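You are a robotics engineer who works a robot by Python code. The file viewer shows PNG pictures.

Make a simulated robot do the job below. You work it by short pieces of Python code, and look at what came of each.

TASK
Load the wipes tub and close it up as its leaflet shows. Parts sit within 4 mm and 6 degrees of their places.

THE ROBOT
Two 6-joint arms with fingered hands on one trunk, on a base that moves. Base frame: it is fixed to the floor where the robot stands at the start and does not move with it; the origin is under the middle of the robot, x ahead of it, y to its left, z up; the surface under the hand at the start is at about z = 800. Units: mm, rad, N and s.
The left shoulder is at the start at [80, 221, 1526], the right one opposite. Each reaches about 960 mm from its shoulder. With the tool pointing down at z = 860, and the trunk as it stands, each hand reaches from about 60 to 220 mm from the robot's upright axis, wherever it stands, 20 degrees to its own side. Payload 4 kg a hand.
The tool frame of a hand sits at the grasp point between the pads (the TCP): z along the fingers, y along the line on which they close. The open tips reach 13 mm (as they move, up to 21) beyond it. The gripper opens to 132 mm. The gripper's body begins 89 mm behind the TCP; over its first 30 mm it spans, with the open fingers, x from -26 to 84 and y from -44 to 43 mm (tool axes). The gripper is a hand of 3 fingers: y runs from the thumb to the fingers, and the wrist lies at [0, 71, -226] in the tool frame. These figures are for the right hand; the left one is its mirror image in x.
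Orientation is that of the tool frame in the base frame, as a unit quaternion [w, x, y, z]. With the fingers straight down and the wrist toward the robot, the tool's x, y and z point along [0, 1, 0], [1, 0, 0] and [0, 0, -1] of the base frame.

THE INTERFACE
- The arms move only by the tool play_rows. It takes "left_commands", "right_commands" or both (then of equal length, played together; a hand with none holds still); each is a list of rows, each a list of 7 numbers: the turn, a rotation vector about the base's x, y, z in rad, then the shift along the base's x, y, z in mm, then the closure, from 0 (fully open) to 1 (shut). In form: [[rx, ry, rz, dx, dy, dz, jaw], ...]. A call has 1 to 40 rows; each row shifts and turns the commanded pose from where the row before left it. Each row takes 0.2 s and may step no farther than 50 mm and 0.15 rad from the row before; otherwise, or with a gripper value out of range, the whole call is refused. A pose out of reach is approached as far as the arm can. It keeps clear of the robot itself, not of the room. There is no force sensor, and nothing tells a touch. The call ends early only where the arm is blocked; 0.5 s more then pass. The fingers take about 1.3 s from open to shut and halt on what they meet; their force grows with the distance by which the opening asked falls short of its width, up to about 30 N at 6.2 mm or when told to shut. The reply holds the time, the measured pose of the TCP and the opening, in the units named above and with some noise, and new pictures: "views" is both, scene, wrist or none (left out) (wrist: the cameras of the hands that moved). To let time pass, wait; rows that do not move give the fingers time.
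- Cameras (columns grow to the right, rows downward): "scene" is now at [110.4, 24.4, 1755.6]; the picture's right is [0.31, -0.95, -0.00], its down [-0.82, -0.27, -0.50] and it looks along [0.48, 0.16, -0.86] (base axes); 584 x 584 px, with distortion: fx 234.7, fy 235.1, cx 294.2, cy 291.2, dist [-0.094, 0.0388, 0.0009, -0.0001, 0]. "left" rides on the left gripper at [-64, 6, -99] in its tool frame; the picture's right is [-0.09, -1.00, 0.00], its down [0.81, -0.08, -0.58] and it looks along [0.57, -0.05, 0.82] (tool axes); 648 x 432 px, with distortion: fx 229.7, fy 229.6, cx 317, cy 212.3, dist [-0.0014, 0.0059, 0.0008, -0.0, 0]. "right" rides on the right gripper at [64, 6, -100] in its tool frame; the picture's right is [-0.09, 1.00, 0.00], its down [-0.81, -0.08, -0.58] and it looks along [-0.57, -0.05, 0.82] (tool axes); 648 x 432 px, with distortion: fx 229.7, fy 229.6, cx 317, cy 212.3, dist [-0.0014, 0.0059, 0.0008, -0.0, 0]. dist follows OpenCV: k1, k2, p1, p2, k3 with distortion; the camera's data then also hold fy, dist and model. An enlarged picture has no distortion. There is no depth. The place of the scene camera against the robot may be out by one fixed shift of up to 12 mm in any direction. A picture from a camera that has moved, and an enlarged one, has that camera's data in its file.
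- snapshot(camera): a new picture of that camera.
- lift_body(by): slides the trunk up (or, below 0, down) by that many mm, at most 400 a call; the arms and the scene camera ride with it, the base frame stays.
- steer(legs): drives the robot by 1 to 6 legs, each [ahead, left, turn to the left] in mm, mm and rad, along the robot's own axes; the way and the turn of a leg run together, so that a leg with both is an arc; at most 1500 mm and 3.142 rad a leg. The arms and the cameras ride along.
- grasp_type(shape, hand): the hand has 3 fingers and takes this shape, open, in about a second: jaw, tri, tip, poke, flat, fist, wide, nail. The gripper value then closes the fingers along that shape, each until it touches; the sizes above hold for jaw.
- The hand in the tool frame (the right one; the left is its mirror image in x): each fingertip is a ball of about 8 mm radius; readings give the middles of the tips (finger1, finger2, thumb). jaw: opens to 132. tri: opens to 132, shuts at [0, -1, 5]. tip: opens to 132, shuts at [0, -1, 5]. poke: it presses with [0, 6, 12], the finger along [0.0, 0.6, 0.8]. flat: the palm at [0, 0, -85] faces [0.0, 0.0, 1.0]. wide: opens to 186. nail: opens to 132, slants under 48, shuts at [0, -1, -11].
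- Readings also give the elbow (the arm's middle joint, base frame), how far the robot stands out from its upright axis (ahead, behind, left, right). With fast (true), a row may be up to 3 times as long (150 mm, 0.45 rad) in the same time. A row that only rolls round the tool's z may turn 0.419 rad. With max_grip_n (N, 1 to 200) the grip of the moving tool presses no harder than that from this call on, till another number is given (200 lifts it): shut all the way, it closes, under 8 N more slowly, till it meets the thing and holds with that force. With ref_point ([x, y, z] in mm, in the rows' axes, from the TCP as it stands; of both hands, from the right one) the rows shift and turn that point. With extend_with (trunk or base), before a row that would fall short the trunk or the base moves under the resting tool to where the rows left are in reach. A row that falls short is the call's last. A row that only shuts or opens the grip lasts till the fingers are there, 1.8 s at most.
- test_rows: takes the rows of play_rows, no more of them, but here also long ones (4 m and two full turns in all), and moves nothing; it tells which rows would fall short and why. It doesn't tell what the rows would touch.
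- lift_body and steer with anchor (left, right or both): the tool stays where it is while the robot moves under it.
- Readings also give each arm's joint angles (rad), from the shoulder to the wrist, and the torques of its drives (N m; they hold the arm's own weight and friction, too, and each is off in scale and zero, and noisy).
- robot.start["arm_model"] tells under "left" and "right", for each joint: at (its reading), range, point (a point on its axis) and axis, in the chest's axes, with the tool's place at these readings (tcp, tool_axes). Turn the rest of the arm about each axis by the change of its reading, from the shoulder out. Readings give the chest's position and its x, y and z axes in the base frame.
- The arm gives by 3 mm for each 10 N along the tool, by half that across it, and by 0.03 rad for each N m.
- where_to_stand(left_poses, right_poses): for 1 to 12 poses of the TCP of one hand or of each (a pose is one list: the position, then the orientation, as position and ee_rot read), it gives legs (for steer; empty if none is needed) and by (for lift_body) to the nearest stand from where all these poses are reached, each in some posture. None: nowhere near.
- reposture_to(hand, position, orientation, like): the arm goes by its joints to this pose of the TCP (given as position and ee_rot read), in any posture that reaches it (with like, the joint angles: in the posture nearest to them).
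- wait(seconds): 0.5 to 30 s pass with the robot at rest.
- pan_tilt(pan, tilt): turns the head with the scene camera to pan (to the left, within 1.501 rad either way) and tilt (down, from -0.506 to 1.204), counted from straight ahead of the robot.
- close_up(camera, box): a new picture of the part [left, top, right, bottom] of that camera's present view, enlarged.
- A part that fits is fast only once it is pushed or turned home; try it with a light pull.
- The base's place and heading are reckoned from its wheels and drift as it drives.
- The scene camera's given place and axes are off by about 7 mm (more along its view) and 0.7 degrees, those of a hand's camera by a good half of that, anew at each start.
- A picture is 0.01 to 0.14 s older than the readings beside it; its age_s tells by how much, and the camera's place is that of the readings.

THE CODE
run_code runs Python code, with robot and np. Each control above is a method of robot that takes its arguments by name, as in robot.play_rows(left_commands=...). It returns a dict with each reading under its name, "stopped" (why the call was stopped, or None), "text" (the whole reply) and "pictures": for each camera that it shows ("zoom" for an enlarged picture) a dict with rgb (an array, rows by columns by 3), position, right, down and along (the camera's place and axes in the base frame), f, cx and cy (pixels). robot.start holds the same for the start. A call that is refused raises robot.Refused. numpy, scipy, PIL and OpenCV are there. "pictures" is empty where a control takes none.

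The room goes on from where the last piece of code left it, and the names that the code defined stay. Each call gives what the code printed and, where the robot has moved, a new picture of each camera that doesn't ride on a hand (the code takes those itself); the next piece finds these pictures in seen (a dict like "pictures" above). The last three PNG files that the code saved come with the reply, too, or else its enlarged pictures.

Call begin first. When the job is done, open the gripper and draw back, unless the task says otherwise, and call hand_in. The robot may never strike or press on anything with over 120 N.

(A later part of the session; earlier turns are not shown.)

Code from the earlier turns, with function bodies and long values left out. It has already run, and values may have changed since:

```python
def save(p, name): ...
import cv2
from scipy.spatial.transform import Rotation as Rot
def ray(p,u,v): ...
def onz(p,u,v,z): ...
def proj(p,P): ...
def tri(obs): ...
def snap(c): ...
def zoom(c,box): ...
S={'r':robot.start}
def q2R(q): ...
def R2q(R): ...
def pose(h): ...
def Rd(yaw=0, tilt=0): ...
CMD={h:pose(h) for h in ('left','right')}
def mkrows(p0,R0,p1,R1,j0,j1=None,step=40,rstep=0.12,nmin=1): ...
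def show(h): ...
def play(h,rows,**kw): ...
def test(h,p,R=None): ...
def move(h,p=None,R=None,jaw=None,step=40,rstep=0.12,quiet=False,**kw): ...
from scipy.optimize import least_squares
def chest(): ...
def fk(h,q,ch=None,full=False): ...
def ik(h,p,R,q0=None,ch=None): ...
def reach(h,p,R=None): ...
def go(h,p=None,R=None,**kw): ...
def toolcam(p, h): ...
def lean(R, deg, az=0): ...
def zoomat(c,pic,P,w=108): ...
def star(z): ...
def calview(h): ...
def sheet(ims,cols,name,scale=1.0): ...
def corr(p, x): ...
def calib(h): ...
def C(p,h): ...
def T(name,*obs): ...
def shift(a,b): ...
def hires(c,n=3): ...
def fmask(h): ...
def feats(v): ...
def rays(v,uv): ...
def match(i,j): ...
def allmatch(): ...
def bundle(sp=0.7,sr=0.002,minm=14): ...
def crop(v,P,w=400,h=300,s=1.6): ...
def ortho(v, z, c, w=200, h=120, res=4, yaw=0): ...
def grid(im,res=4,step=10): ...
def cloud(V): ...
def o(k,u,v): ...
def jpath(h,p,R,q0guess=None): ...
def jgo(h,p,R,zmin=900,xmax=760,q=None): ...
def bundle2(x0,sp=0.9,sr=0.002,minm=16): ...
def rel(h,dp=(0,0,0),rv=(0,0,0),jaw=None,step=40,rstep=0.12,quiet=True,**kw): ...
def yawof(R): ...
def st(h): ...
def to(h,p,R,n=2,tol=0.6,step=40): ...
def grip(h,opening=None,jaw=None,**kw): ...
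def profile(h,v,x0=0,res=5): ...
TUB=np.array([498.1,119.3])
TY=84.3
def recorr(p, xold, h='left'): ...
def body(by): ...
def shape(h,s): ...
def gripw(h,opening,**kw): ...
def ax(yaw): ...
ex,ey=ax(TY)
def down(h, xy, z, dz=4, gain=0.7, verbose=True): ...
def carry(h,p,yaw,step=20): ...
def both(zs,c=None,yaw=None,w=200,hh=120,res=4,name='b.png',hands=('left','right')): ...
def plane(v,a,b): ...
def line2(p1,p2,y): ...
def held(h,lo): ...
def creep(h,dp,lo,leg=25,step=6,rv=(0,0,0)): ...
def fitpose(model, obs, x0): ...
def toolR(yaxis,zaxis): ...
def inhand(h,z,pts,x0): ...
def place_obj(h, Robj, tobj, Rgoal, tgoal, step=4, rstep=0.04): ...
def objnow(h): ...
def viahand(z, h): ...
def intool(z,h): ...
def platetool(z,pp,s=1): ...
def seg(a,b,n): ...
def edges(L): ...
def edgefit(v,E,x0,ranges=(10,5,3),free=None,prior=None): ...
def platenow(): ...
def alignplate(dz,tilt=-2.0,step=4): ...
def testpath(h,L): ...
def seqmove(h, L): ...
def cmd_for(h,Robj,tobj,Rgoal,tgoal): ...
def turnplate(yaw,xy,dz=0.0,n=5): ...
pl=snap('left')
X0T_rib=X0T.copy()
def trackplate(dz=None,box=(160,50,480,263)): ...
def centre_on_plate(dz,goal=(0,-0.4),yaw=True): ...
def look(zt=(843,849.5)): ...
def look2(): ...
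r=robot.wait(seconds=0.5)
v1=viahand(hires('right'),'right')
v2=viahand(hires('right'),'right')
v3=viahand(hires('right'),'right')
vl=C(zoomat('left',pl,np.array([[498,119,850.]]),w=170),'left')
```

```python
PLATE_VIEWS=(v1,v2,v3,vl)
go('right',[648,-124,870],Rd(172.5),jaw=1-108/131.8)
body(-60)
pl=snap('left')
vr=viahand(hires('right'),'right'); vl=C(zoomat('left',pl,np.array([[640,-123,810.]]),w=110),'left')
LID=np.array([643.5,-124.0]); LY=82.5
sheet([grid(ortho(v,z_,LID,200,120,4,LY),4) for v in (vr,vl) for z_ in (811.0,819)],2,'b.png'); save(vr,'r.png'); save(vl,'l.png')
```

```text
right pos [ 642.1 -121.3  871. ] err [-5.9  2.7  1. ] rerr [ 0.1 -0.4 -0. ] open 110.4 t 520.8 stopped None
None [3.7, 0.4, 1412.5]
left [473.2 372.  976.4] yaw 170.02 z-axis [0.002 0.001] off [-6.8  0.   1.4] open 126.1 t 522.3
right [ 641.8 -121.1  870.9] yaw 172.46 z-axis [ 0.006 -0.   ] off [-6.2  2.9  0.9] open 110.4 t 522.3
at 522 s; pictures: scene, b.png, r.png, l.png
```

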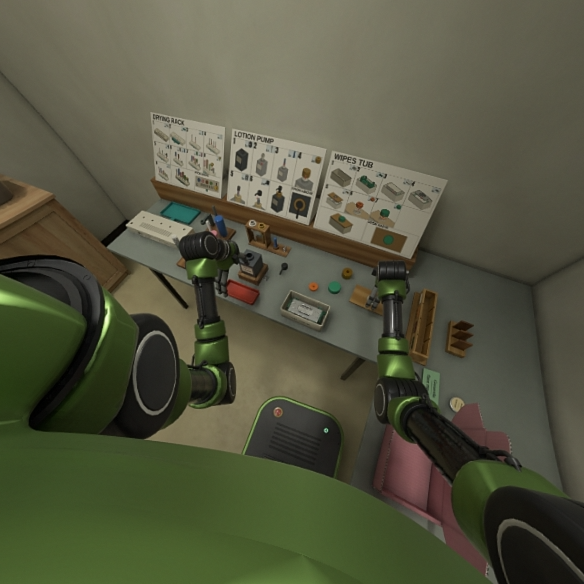

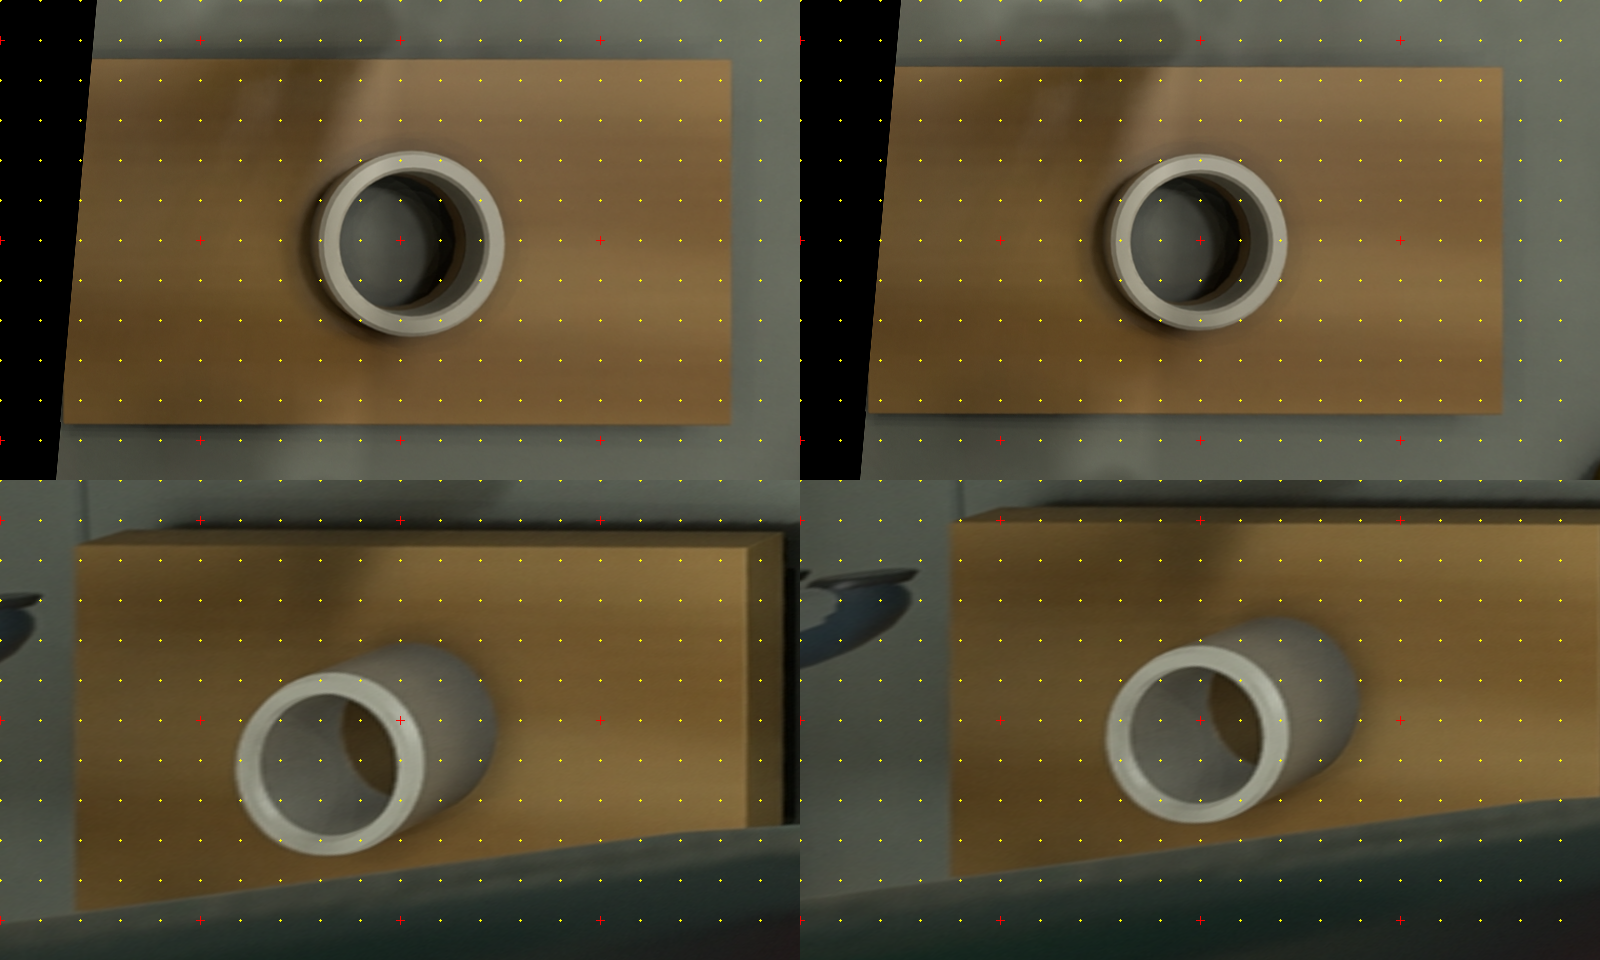

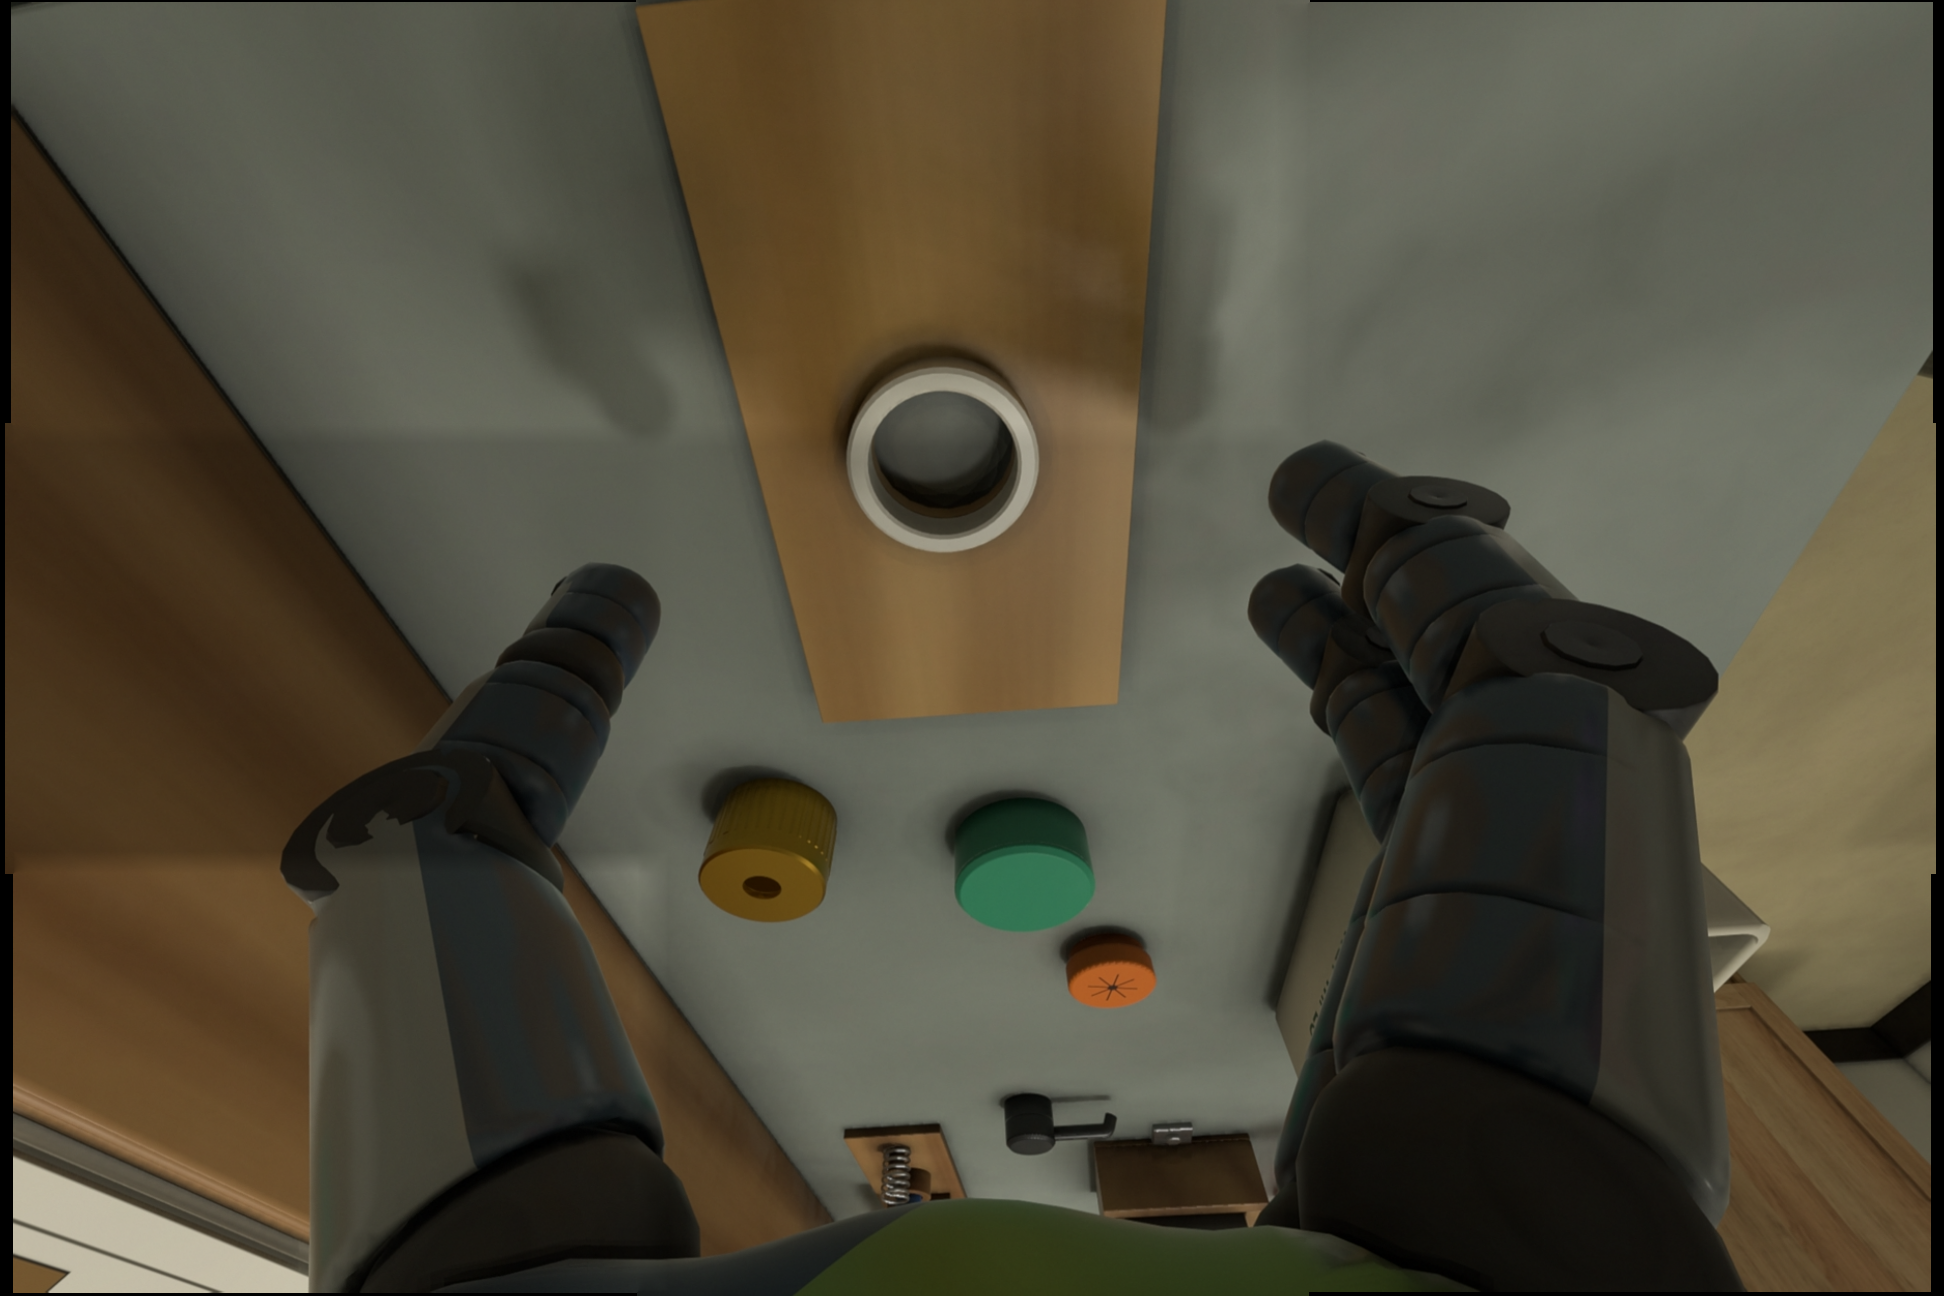

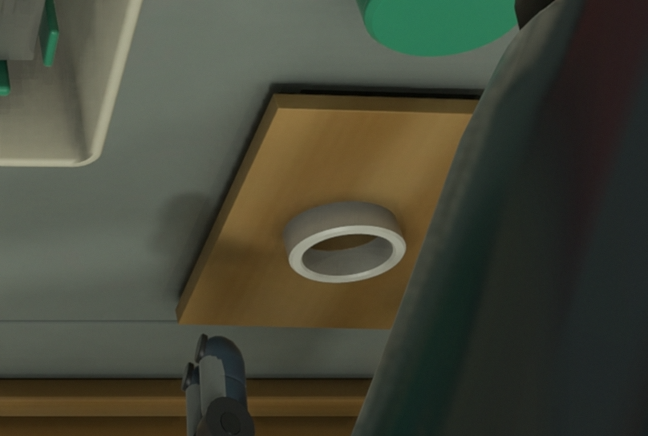

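```python
LW,LH=83.65,45.7
EL=edges([((-LW+3,-LH,0),(LW-3,-LH,0),30),((-LW+3,LH,0),(LW-3,LH,0),30),((LW,-LH+3,0),(LW,LH-3,0),24)])
XL={}
X0L=X0T_rib.copy()
p,R=pose('right'); Rl=Rot.from_euler('z',82.5,degrees=True)
Rt=R.inv()*Rl; print(Rt.as_matrix().round(2), Rot.from_rotvec(X0L[:3]).as_matrix().round(2))
RL0=Rot.from_matrix(np.round(Rt.as_matrix()))
XL['x']=np.r_[Rt.as_rotvec(),R.inv().apply(np.array([643.3,-124.6,811])-p)]
def tracklid(dz=None,box=(110,0,530,280),ranges=(10,5,3)):
    z=zoom('right',box); x0=XL['x'].copy()
    if dz is not None: x0[5]=dz
    x,r,k=edgefit(intool(z,'right'),EL,x0,ranges=ranges); XL['x']=x
    e=np.degrees((Rot.from_rotvec(x[:3])*RL0.inv()).as_rotvec())
    print('  lid in tool',x[3:].round(2),'turn',e.round(1),'res %.2f n %d'%(r,k),'open',S['r']['right_opening'],S['r']['right_fingertips'],'t',S['r']['clock'])
    im=z['rgb'].copy()
    for u in proj(intool(z,'right'),Rot.from_rotvec(x[:3]).apply(EL[0])+x[3:]): cv2.circle(im,(int(round(u[0])),int(round(u[1]))),1,(255,0,0),-1)
    z=dict(z); z['rgb']=im
    return z
def lidnow():
    p,R=pose('right'); return R*Rot.from_rotvec(XL['x'][:3]),p+R.apply(XL['x'][3:])
z=tracklid(); save(z,'z.png'); print(lidnow()[1])
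```

```text
[[-1.    0.   -0.  ]
 [ 0.    1.   -0.01]
 [ 0.   -0.01 -1.  ]] [[-1.  0.  0.]
 [ 0.  1.  0.]
 [-0.  0. -1.]]
  lid in tool [ 3.35 -2.13 60.39] turn [-0.3  0.1  0. ] res 0.00 n 84 open 110.4 [[11.6, 62.1, 5.9], [-12.1, 62.0, 5.9], [-0.1, -63.3, 4.8]] t 522.3
[ 643.811 -124.723  810.518]
at 522 s; pictures: z.png
```

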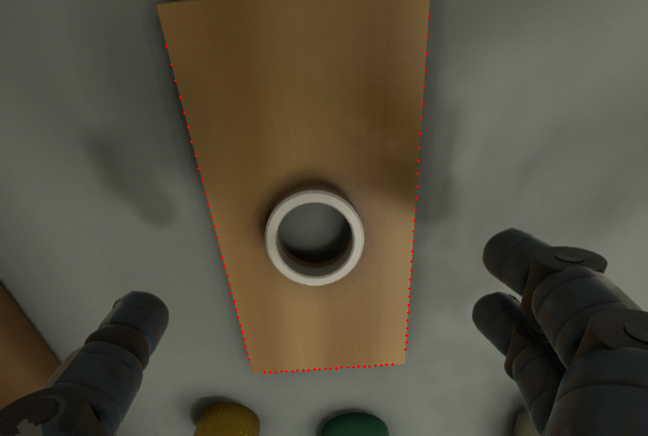

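```python
grip('right',99)
def centre_on_lid(dz,goal=(0,-0.4),tilt=None,step=6):
    p,R=pose('right'); e=(Rot.from_rotvec(XL['x'][:3])*RL0.inv()).as_rotvec()
    d=np.r_[XL['x'][3]-goal[0],XL['x'][4]-goal[1],XL['x'][5]-dz]
    rv=np.array([0,0,e[2] if abs(e[2])>0.006 else 0.])
    if tilt is not None: rv[0]=e[0]-np.radians(tilt)
    rel('right',R.apply(d),rv=R.apply(rv),step=step)
    XL['x'][3:]=[goal[0],goal[1],dz]; st('right'); return tracklid()
z=centre_on_lid(25,tilt=0.8,step=12); z=centre_on_lid(12); z=centre_on_lid(6,step=3)
save(z,'z.png'); save(zoomat('left',pl,np.array([[600,-120,812.]]),w=54),'l.png')
```

```text
jaw 0.249 open 99.7 [[11.9, 56.9, 6.5], [-11.9, 57.8, 6.0], [-0.2, -58.1, 3.9]]
right [ 643.7 -123.   835.7] yaw 172.46 z-axis [-0.018  0.003] off [-5.8  4.6  1.1] open 99.8 t 524.8
  lid in tool [-0.29 -1.02 26.75] turn [0.9 0.1 0. ] res 0.00 n 84 open 99.8 [[11.1, 58.1, 5.8], [-11.9, 57.8, 6.0], [0.1, -58.7, 3.7]] t 524.8
right [ 643.  -123.3  821.1] yaw 172.46 z-axis [-0.018  0.003] off [-6.9  4.   1.2] open 99.8 t 525.8
  lid in tool [ 82.72 -14.82 -58.52] turn [-65.1   0.1   0.1] res 0.07 n 22 open 99.8 [[11.1, 58.1, 5.8], [-11.9, 57.8, 6.0], [0.1, -58.7, 3.7]] t 525.8
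right [ 648.  -205.2  884.3] yaw 172.30 z-axis [-0.018  0.003] off [-6.5  6.2  0.2] open 99.8 t 533.4
  lid in tool [ 110.64    4.98 -124.6 ] turn [-72.6  -1.6 -16.2] res 0.13 n 7 open 99.8 [[11.1, 58.1, 5.8], [-11.9, 57.8, 6.0], [0.1, -58.7, 3.7]] t 533.4
at 533 s; pictures: scene, z.png, l.png
```

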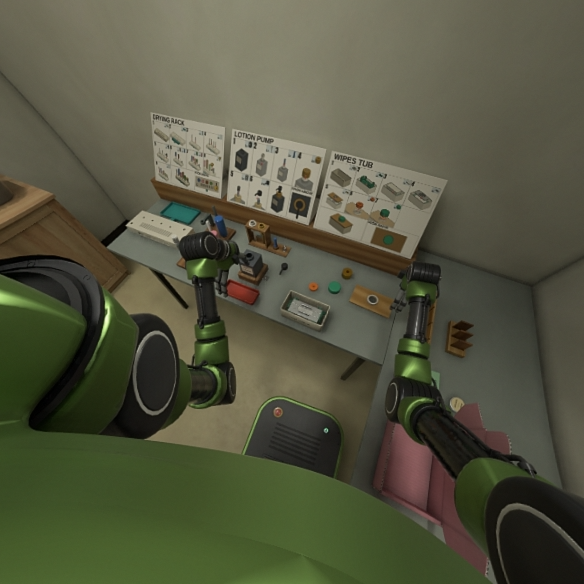

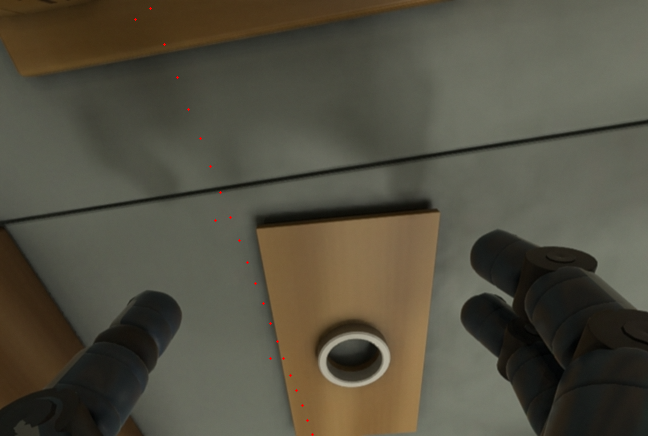

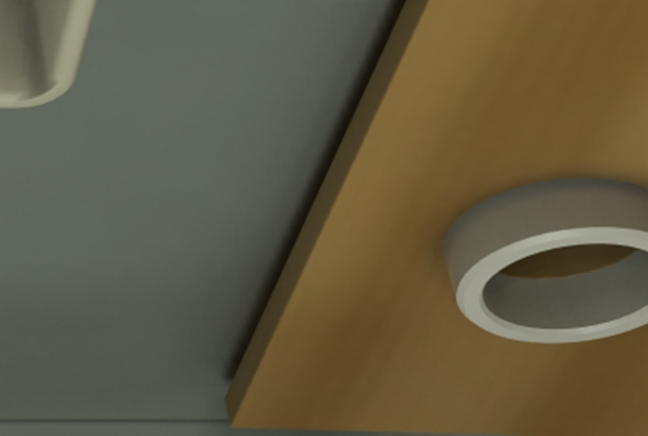

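```python
go('right',[649.5,-127.5,860],CMD['right'][1]); 
p,R=pose('right')
XL['x']=np.r_[(R.inv()*Rl).as_rotvec(),R.inv().apply(np.array([643.6,-124.4,810])-p)]
z=tracklid(); x=XL['x'].copy(); print(lidnow()[1])
def circ(r,h,n=40,a0=0,a1=360):
    a=np.radians(np.linspace(a0,a1,n,endpoint=False)); return np.c_[r*np.cos(a),r*np.sin(a),np.full(n,h)],np.c_[-np.sin(a),np.cos(a),0*a]
zz=intool(zoom('right',[240,90,400,197]),'right')
# fit the collar's top rings against the lid frame
Rl_,tl_=Rot.from_rotvec(x[:3]),x[3:]
def ringfit(v,R_,t_,r0,h0,rg=(5,3,2),a0=0,a1=360):
    img=cv2.GaussianBlur(v['rgb'].astype(np.float32),(0,0),1.0); y=np.array([0,0,r0])
    a=np.radians(np.linspace(a0,a1,72,endpoint=False)); d=np.c_[np.cos(a),np.sin(a),0*a]
    for g in rg:
        s=np.arange(-g/3,g/3+.01,0.05); P=np.array([y[0],y[1],h0])+d[:,None]*(y[2]+s)[None,:,None]
        uv=proj(v,R_.apply(P.reshape(-1,3))+t_).reshape(P.shape[:2]+(2,)).astype(np.float32)
        G=cv2.remap(img,uv[...,0],uv[...,1],cv2.INTER_LINEAR); G=np.linalg.norm(G[:,4:]-G[:,:-4],axis=2); k=G.argmax(1)+2
        Q=P[np.arange(len(k)),k][:,:2]
        sr=least_squares(lambda y:np.linalg.norm(Q-y[:2],axis=1)-y[2],y,loss='cauchy',f_scale=.2); y=sr.x
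    return y,np.median(np.abs(sr.fun))
for h0 in (7,8,9,10):
    print(h0,ringfit(zz,Rl_,tl_,17,h0),ringfit(zz,Rl_,tl_,22,h0,a0=-80,a1=80))
save(z,'z.png'); save(zz,'r.png')
```

```text
right pos [ 643.5 -121.9  862.8] err [-6.   5.6  2.8] rerr [-0.2 -0.  -0.3] open 99.8 t 534.6 stopped None
  lid in tool [ 1.07 -2.39 52.8 ] turn [ 1.  -0.1 -0. ] res 0.01 n 84 open 99.8 [[11.1, 58.1, 5.8], [-11.9, 57.8, 6.0], [0.1, -58.7, 3.7]] t 534.6
[ 644.745 -123.292  809.969]
7 (array([ 1.092, -0.081, 17.392]), np.float64(0.03328844393979402)) (array([ 1.036, -0.07 , 22.271]), np.float64(0.028586436795103864))
8 (array([ 0.672, -0.052, 17.275]), np.float64(0.02499602968354253)) (array([ 0.609, -0.037, 22.122]), np.float64(0.030095844666398364))
9 (array([ 0.238, -0.024, 17.152]), np.float64(0.03081773073642502)) (array([ 0.203, -0.012, 21.957]), np.float64(0.025365151969479527))
10 (array([-0.192,  0.002, 17.034]), np.float64(0.017747421172536804)) (array([-0.226,  0.009, 21.798]), np.float64(0.02940774155722714))
at 535 s; pictures: scene, z.png, r.png
```

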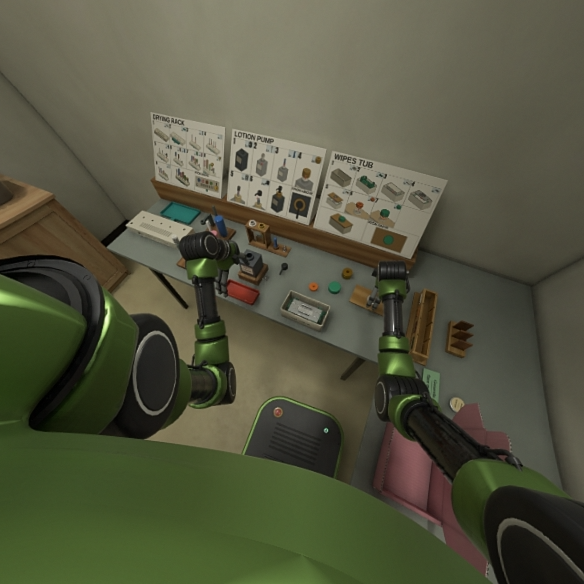

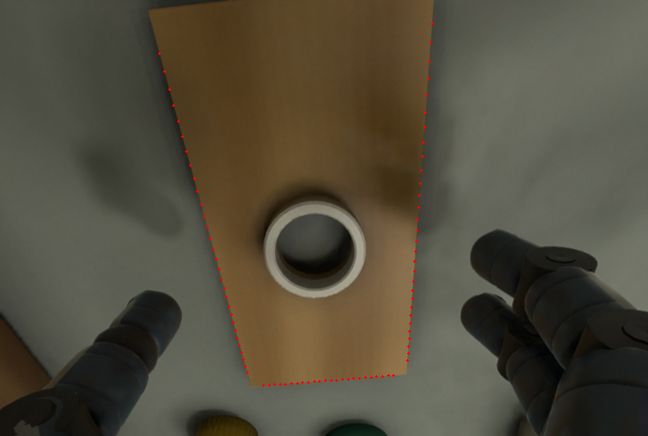

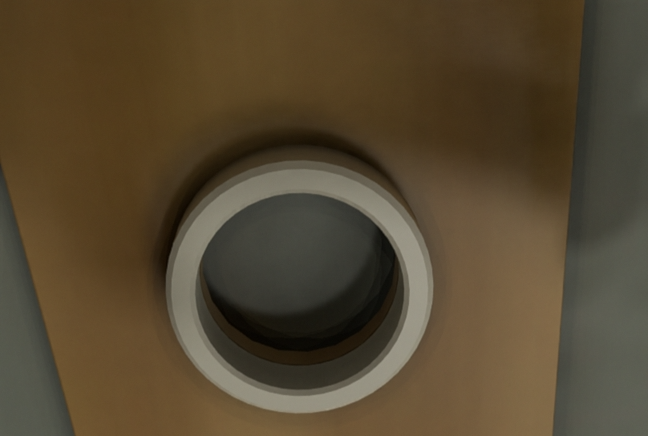

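```python
c_=circ(17.1,9.55,40); c2=circ(21.9,9.55,20,-80,80)
E0=edges([((-LW+3,-LH,0),(LW-3,-LH,0),30),((-LW+3,LH,0),(LW-3,LH,0),30),((LW,-LH+3,0),(LW,LH-3,0),24)])
EL=(np.concatenate([E0[0],c_[0],c2[0]]),np.concatenate([E0[1],c_[1],c2[1]]))
def tracklid(dz=None,box=(110,0,530,280),ranges=(6,4,2.5),lim=6):
    z=zoom('right',box); x0=XL['x'].copy()
    if dz is not None: x0[5]=dz
    x,r,k=edgefit(intool(z,'right'),EL,x0,ranges=ranges)
    e=np.degrees((Rot.from_rotvec(x[:3])*RL0.inv()).as_rotvec())
    print('  lid in tool',x[3:].round(2),'turn',e.round(1),'res %.2f n %d'%(r,k),'open',S['r']['right_opening'],S['r']['right_fingertips'],'t',S['r']['clock'])
    im=z['rgb'].copy()
    for u in proj(intool(z,'right'),Rot.from_rotvec(x[:3]).apply(EL[0])+x[3:]):
        if np.all(np.abs(u)<1e4): cv2.circle(im,(int(round(u[0])),int(round(u[1]))),1,(255,0,0),-1)
    z=dict(z); z['rgb']=im; save(z,'z.png')
    if np.linalg.norm(x[3:]-x0[3:])>lim or (Rot.from_rotvec(x[:3])*Rot.from_rotvec(x0[:3]).inv()).magnitude()>0.1 or k<60: raise RuntimeError('lid fit off')
    XL['x']=x
    return z
def centre_on_lid(dz,goal=(0,-0.4),tilt=None,step=6):
    p,R=pose('right'); e=(Rot.from_rotvec(XL['x'][:3])*RL0.inv()).as_rotvec()
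    d=np.r_[XL['x'][3]-goal[0],XL['x'][4]-goal[1],XL['x'][5]-dz]; assert np.linalg.norm(d[:2])<6 and -1<d[2]<45
    rv=np.array([0,0,e[2] if abs(e[2])>0.006 else 0.])
    if tilt is not None: rv[0]=e[0]-np.radians(tilt)
    rel('right',R.apply(d),rv=R.apply(rv),step=step)
    XL['x'][3:]=[goal[0],goal[1],dz]; st('right'); return tracklid()
tracklid(); centre_on_lid(25,step=12); centre_on_lid(12)
save(zoomat('left',pl,np.array([[600,-120,812.]]),w=54),'l.png')
```

```text
lid in tool [ 1.14 -2.36 52.85] turn [ 1.  -0.1 -0. ] res 0.02 n 144 open 99.8 [[11.1, 58.1, 5.8], [-11.9, 57.8, 6.0], [0.1, -58.7, 3.7]] t 534.6
right [ 642.2 -123.5  833.8] yaw 172.46 z-axis [-0.02   0.001] off [-8.6  5.4  1.7] open 99.8 t 535.6
  lid in tool [-0.55 -2.24 23.56] turn [ 1.  -0.   0.1] res 0.03 n 144 open 99.8 [[11.1, 58.1, 5.8], [-11.9, 57.8, 6.0], [0.1, -58.7, 3.7]] t 535.6
right [ 646.5 -124.9  823.2] yaw 172.46 z-axis [-0.02   0.001] off [-5.9  3.7  2.7] open 99.8 t 536.5
  lid in tool [-0.92  0.79 11.35] turn [1.  0.1 0.1] res 0.06 n 120 open 99.8 [[11.1, 58.1, 5.8], [-11.9, 57.8, 6.0], [0.1, -58.7, 3.7]] t 536.5
at 536 s; pictures: scene, z.png, l.png
```

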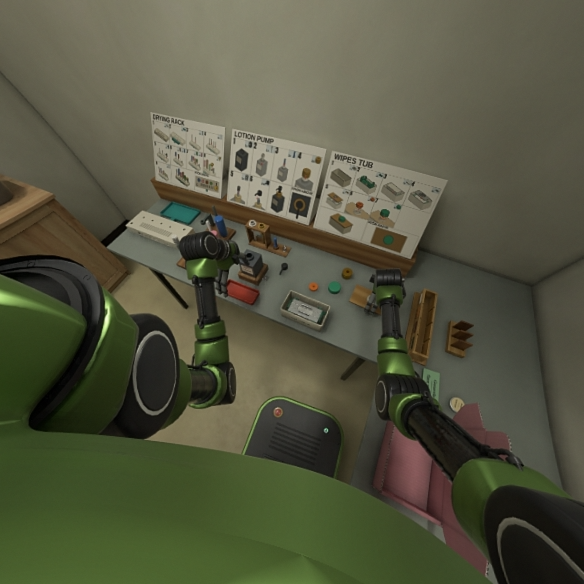

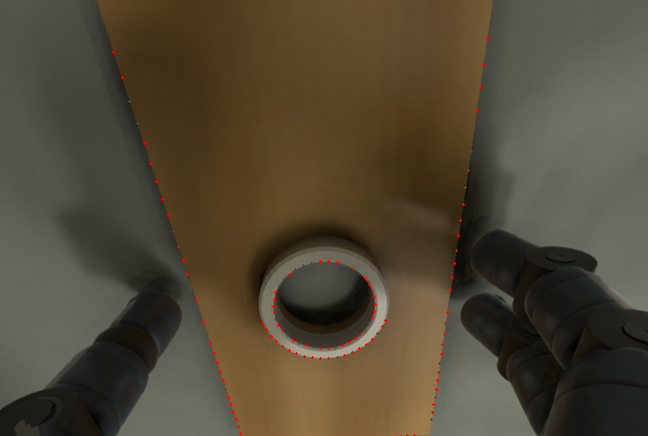

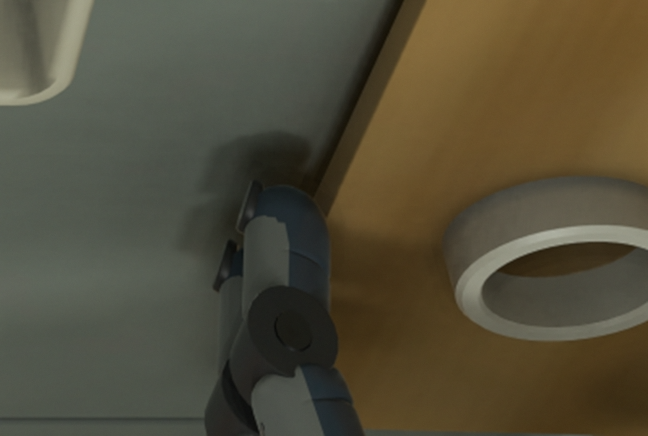

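```python
tracklid.__defaults__=(None,(100,30,540,323),(6,4,2.5),6)
tracklid()
for dz in (6.5,4,2.5):
    centre_on_lid(dz,step=2)
save(zoomat('left',pl,np.array([[600,-120,812.]]),w=54),'l.png')
```

```text
lid in tool [-0.94  0.78 11.3 ] turn [ 1. -0.  0.] res 0.02 n 141 open 99.8 [[11.1, 58.1, 5.8], [-11.9, 57.8, 6.0], [0.1, -58.7, 3.7]] t 536.5
right [ 644.9 -122.8  818.1] yaw 172.30 z-axis [-0.018  0.003] off [-6.4  4.7  2.4] open 99.8 t 537.3
  lid in tool [0.12 0.04 7.86] turn [ 0.9 -0.   0.1] res 0.03 n 141 open 99.8 [[11.1, 58.1, 5.8], [-11.9, 57.8, 6.0], [0.1, -58.7, 3.7]] t 537.3
right [ 643.5 -122.1  813.1] yaw 172.30 z-axis [-0.014  0.001] off [-7.3  5.4  1.2] open 99.7 t 538.6
  lid in tool [ 1.3  -0.63  3.4 ] turn [ 0.7 -0.1  0. ] res 0.03 n 141 open 99.7 [[11.1, 58.1, 5.8], [-11.9, 57.8, 6.0], [0.1, -58.7, 3.7]] t 538.6
right [ 643.5 -122.1  812.9] yaw 172.30 z-axis [-0.011  0.001] off [-7.3  6.7  1.9] open 99.7 t 538.9
  lid in tool [ 1.36 -0.6   3.13] turn [ 0.5 -0.1  0. ] res 0.05 n 141 open 99.7 [[11.1, 58.1, 5.8], [-11.9, 57.8, 6.0], [0.1, -58.7, 3.7]] t 538.9
at 539 s; pictures: scene, z.png, l.png
```

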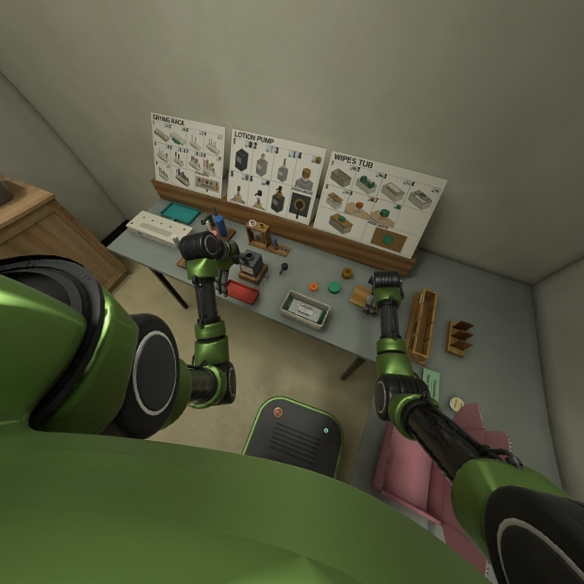

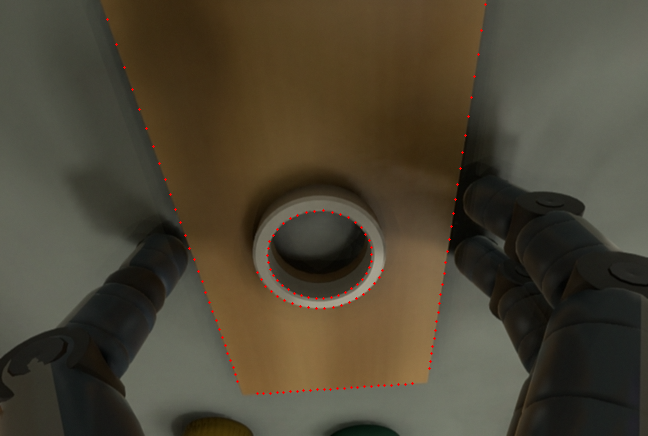

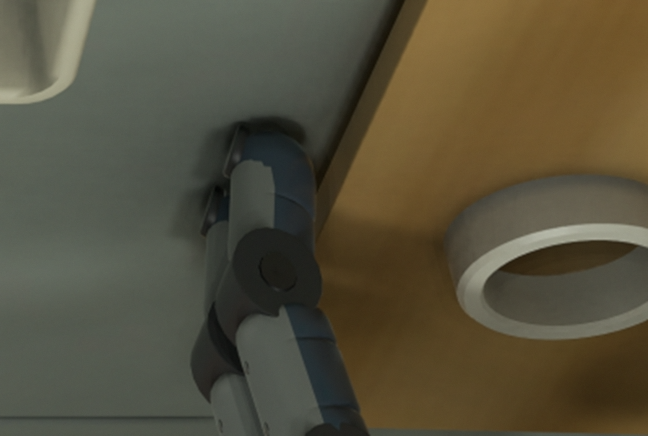

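```python
p,R=pose('right')
rel('right',R.apply([0,0,0.7]),rv=R.apply([-np.radians(0.9),0,0]),step=1); st('right'); tracklid()
grip('right',jaw=1.0,max_grip_n=7); st('right'); tracklid()
save(zoomat('left',pl,np.array([[600,-120,812.]]),w=54),'l.png')
```

```text
right [ 643.9 -122.2  813.3] yaw 172.30 z-axis [-0.017  0.004] off [-6.9  6.6  3. ] open 99.2 t 539.4
  lid in tool [ 1.24 -0.06  3.36] turn [ 0.8 -0.   0.1] res 0.03 n 141 open 99.2 [[11.8, 58.2, 5.3], [-12.0, 58.3, 5.7], [0.3, -57.9, 4.2]] t 539.4
jaw 1.000 open 85.1 [[11.7, 50.0, 4.4], [-12.1, 49.9, 5.4], [-0.3, -54.6, 3.4]]
right [ 645.5 -123.6  813.5] yaw 172.46 z-axis [-0.018  0.003] off [-5.3  5.2  3.2] open 85.1 t 540.8
  lid in tool [ 1.31 -1.89  2.88] turn [ 0.9 -0.1  0.3] res 0.04 n 139 open 85.1 [[11.7, 50.0, 4.4], [-12.1, 49.9, 5.4], [-0.3, -54.6, 3.4]] t 540.8
at 541 s; pictures: scene, z.png, l.png
```

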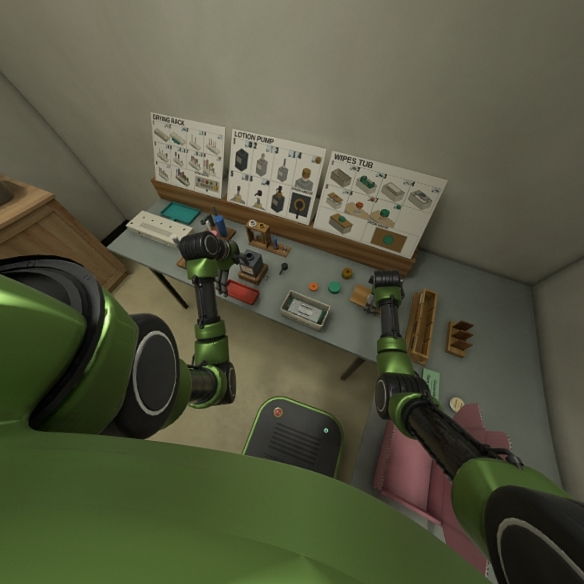

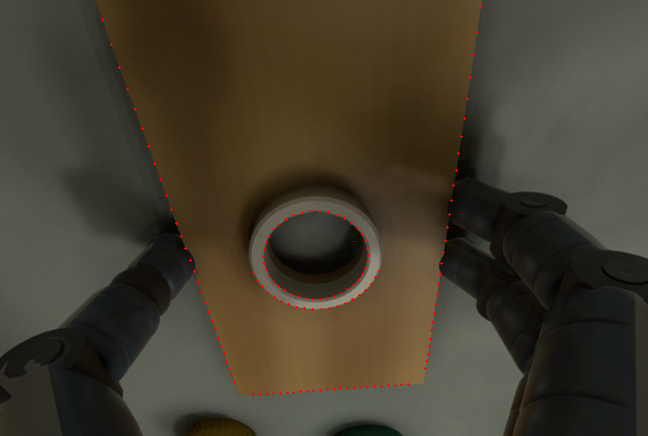

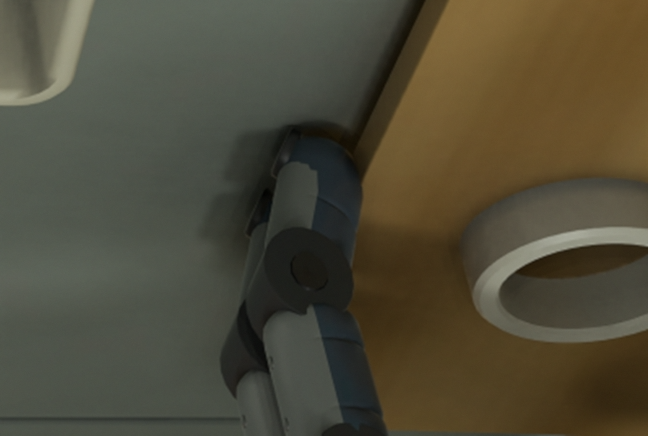

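```python
rel('right',[0,0,6],step=2); st('right'); tracklid(); print(lidnow()[1])
for i in range(4):
    held('right',78)
    p0,R0=CMD['right']
    seqmove('right',[(p0+[0,8,1],Rot.from_euler('z',-4,degrees=True)*R0,3),(p0+[0,-8,0],R0,4),(p0,R0,3)])
    tracklid()
st('right')
save(zoomat('left',pl,np.array([[600,-120,812.]]),w=54),'l.png')
```

```text
right [ 645.2 -120.7  817. ] yaw 172.46 z-axis [-0.032  0.004] off [-5.6  8.1  0.7] open 86.8 t 542.7
  lid in tool [ 1.3  -0.86  3.36] turn [ 0.9 -0.1  0.3] res 0.04 n 137 open 86.8 [[12.1, 51.6, 5.3], [-11.7, 50.3, 5.4], [-0.3, -53.0, 3.8]] t 542.7
[ 645.771 -122.086  813.619]
  lid in tool [ 1.3  -0.86  3.35] turn [ 0.9 -0.1  0.3] res 0.03 n 137 open 86.8 [[12.1, 51.6, 5.3], [-11.7, 50.3, 5.4], [-0.3, -53.0, 3.8]] t 545.2
  lid in tool [ 1.27 -0.85  3.38] turn [ 0.9 -0.1  0.3] res 0.03 n 137 open 86.8 [[12.1, 51.6, 5.3], [-11.7, 50.3, 5.4], [-0.3, -53.0, 3.8]] t 547.7
  lid in tool [ 1.28 -0.85  3.37] turn [ 0.9 -0.1  0.3] res 0.03 n 137 open 86.8 [[12.1, 51.6, 5.3], [-11.7, 50.3, 5.4], [-0.3, -53.0, 3.8]] t 550.0
  lid in tool [ 1.27 -0.85  3.38] turn [ 0.9 -0.1  0.3] res 0.02 n 137 open 86.8 [[12.1, 51.6, 5.3], [-11.7, 50.3, 5.4], [-0.3, -53.0, 3.8]] t 552.4
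right [ 644.6 -122.6  817.9] yaw 172.29 z-axis [-0.038  0.001] off [-6.2  6.2  1.6] open 86.8 t 552.4
at 552 s; pictures: scene, z.png, l.png
```

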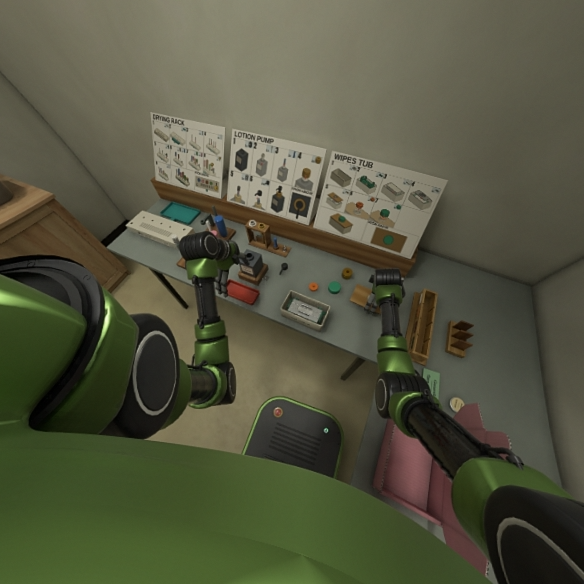

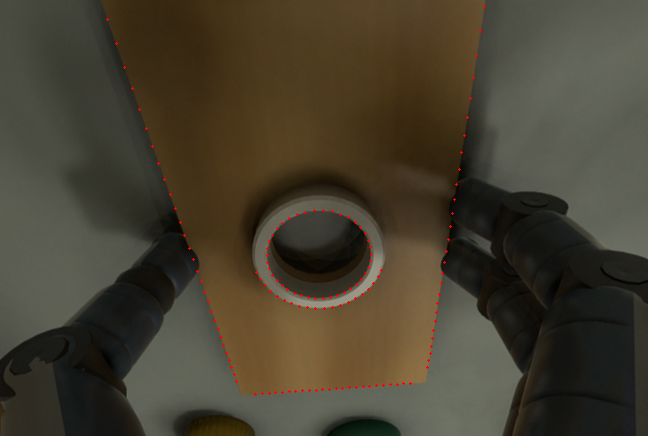

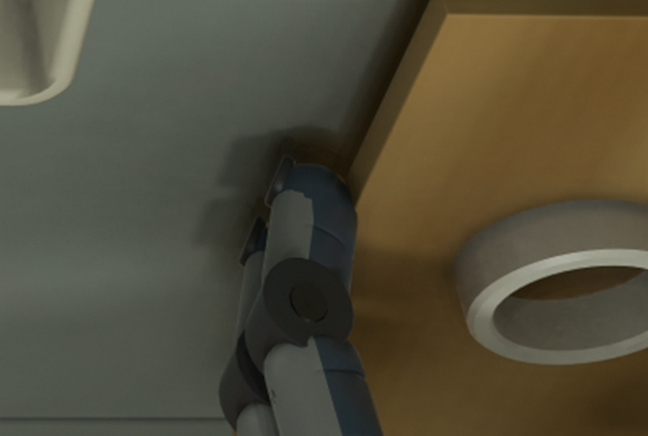

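```python
def movelid(xyz,yaw,step=12):
    Rl_,tl_=lidnow(); a=cmd_for('right',Rl_,tl_,Rot.from_euler('z',yaw,degrees=True),xyz)
    assert reach('right',*a)
    ok=move('right',a[0],a[1],step=step,rstep=0.04,quiet=True); assert ok
    st('right'); held('right',78); tracklid(); Rl_,tl_=lidnow(); print('   lid',tl_.round(1),np.degrees(np.arctan2(*Rl_.apply([1,0,0])[[1,0]])).round(2),Rl_.apply([0,0,1])[:2].round(4))
    assert XL['x'][5]<4.6
movelid([630,-120,835],83,step=6)
movelid([560,-60,885],84)
movelid([520,40,888],TY)
movelid([TUB[0],TUB[1],886],TY)
save(hires('right'),'r.png'); save(zoomat('left',pl,np.array([[498,119,865.]]),w=190),'l.png')
```

```text
right [ 630.2 -116.7  837.4] yaw 173.51 z-axis [-0.01  -0.001] off [-5.4  8.2  0.6] open 86.8 t 554.2
  lid in tool [ 1.24 -0.85  3.41] turn [ 1.  -0.2  0.3] res 0.05 n 131 open 86.8 [[12.1, 51.6, 5.3], [-11.7, 50.3, 5.4], [-0.3, -53.0, 3.8]] t 554.2
   lid [ 630.9 -118.   834. ] 83.19 [-0.008 -0.001]
right [557.9 -60.8 890.5] yaw 174.41 z-axis [-0.018  0.002] off [-6.8  6.1  2.7] open 86.8 t 556.6
  lid in tool [ 1.3  -0.87  3.39] turn [ 1.  -0.2  0.3] res 0.05 n 135 open 86.8 [[12.2, 50.4, 5.7], [-12.7, 51.0, 6.0], [-0.3, -53.0, 3.8]] t 556.6
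   lid [558.6 -62.2 887.1] 84.12 [ 0.001 -0.005]
right [518.3  43.2 892.1] yaw 174.41 z-axis [-0.018  0.002] off [-7.8  7.9  3.4] open 86.8 t 559.1
  lid in tool [ 1.29 -0.87  3.37] turn [ 0.9 -0.2  0.3] res 0.09 n 136 open 86.8 [[12.2, 50.4, 5.7], [-12.7, 51.0, 6.0], [-0.3, -53.0, 3.8]] t 559.1
   lid [519.   41.8 888.7] 84.14 [ 0.002 -0.005]
right [499.1 118.5 888.9] yaw 174.64 z-axis [-0.019 -0.009] off [-6.1  5.7  2.9] open 86.8 t 560.9
  lid in tool [ 1.27 -0.86  3.42] turn [ 1.  -0.3  0.3] res 0.02 n 135 open 86.8 [[12.2, 50.4, 5.7], [-12.7, 51.0, 6.0], [-0.3, -53.0, 3.8]] t 560.9
   lid [499.8 117.1 885.5] 84.37 [0.001 0.006]
at 561 s; pictures: scene, z.png, r.png, l.png
```

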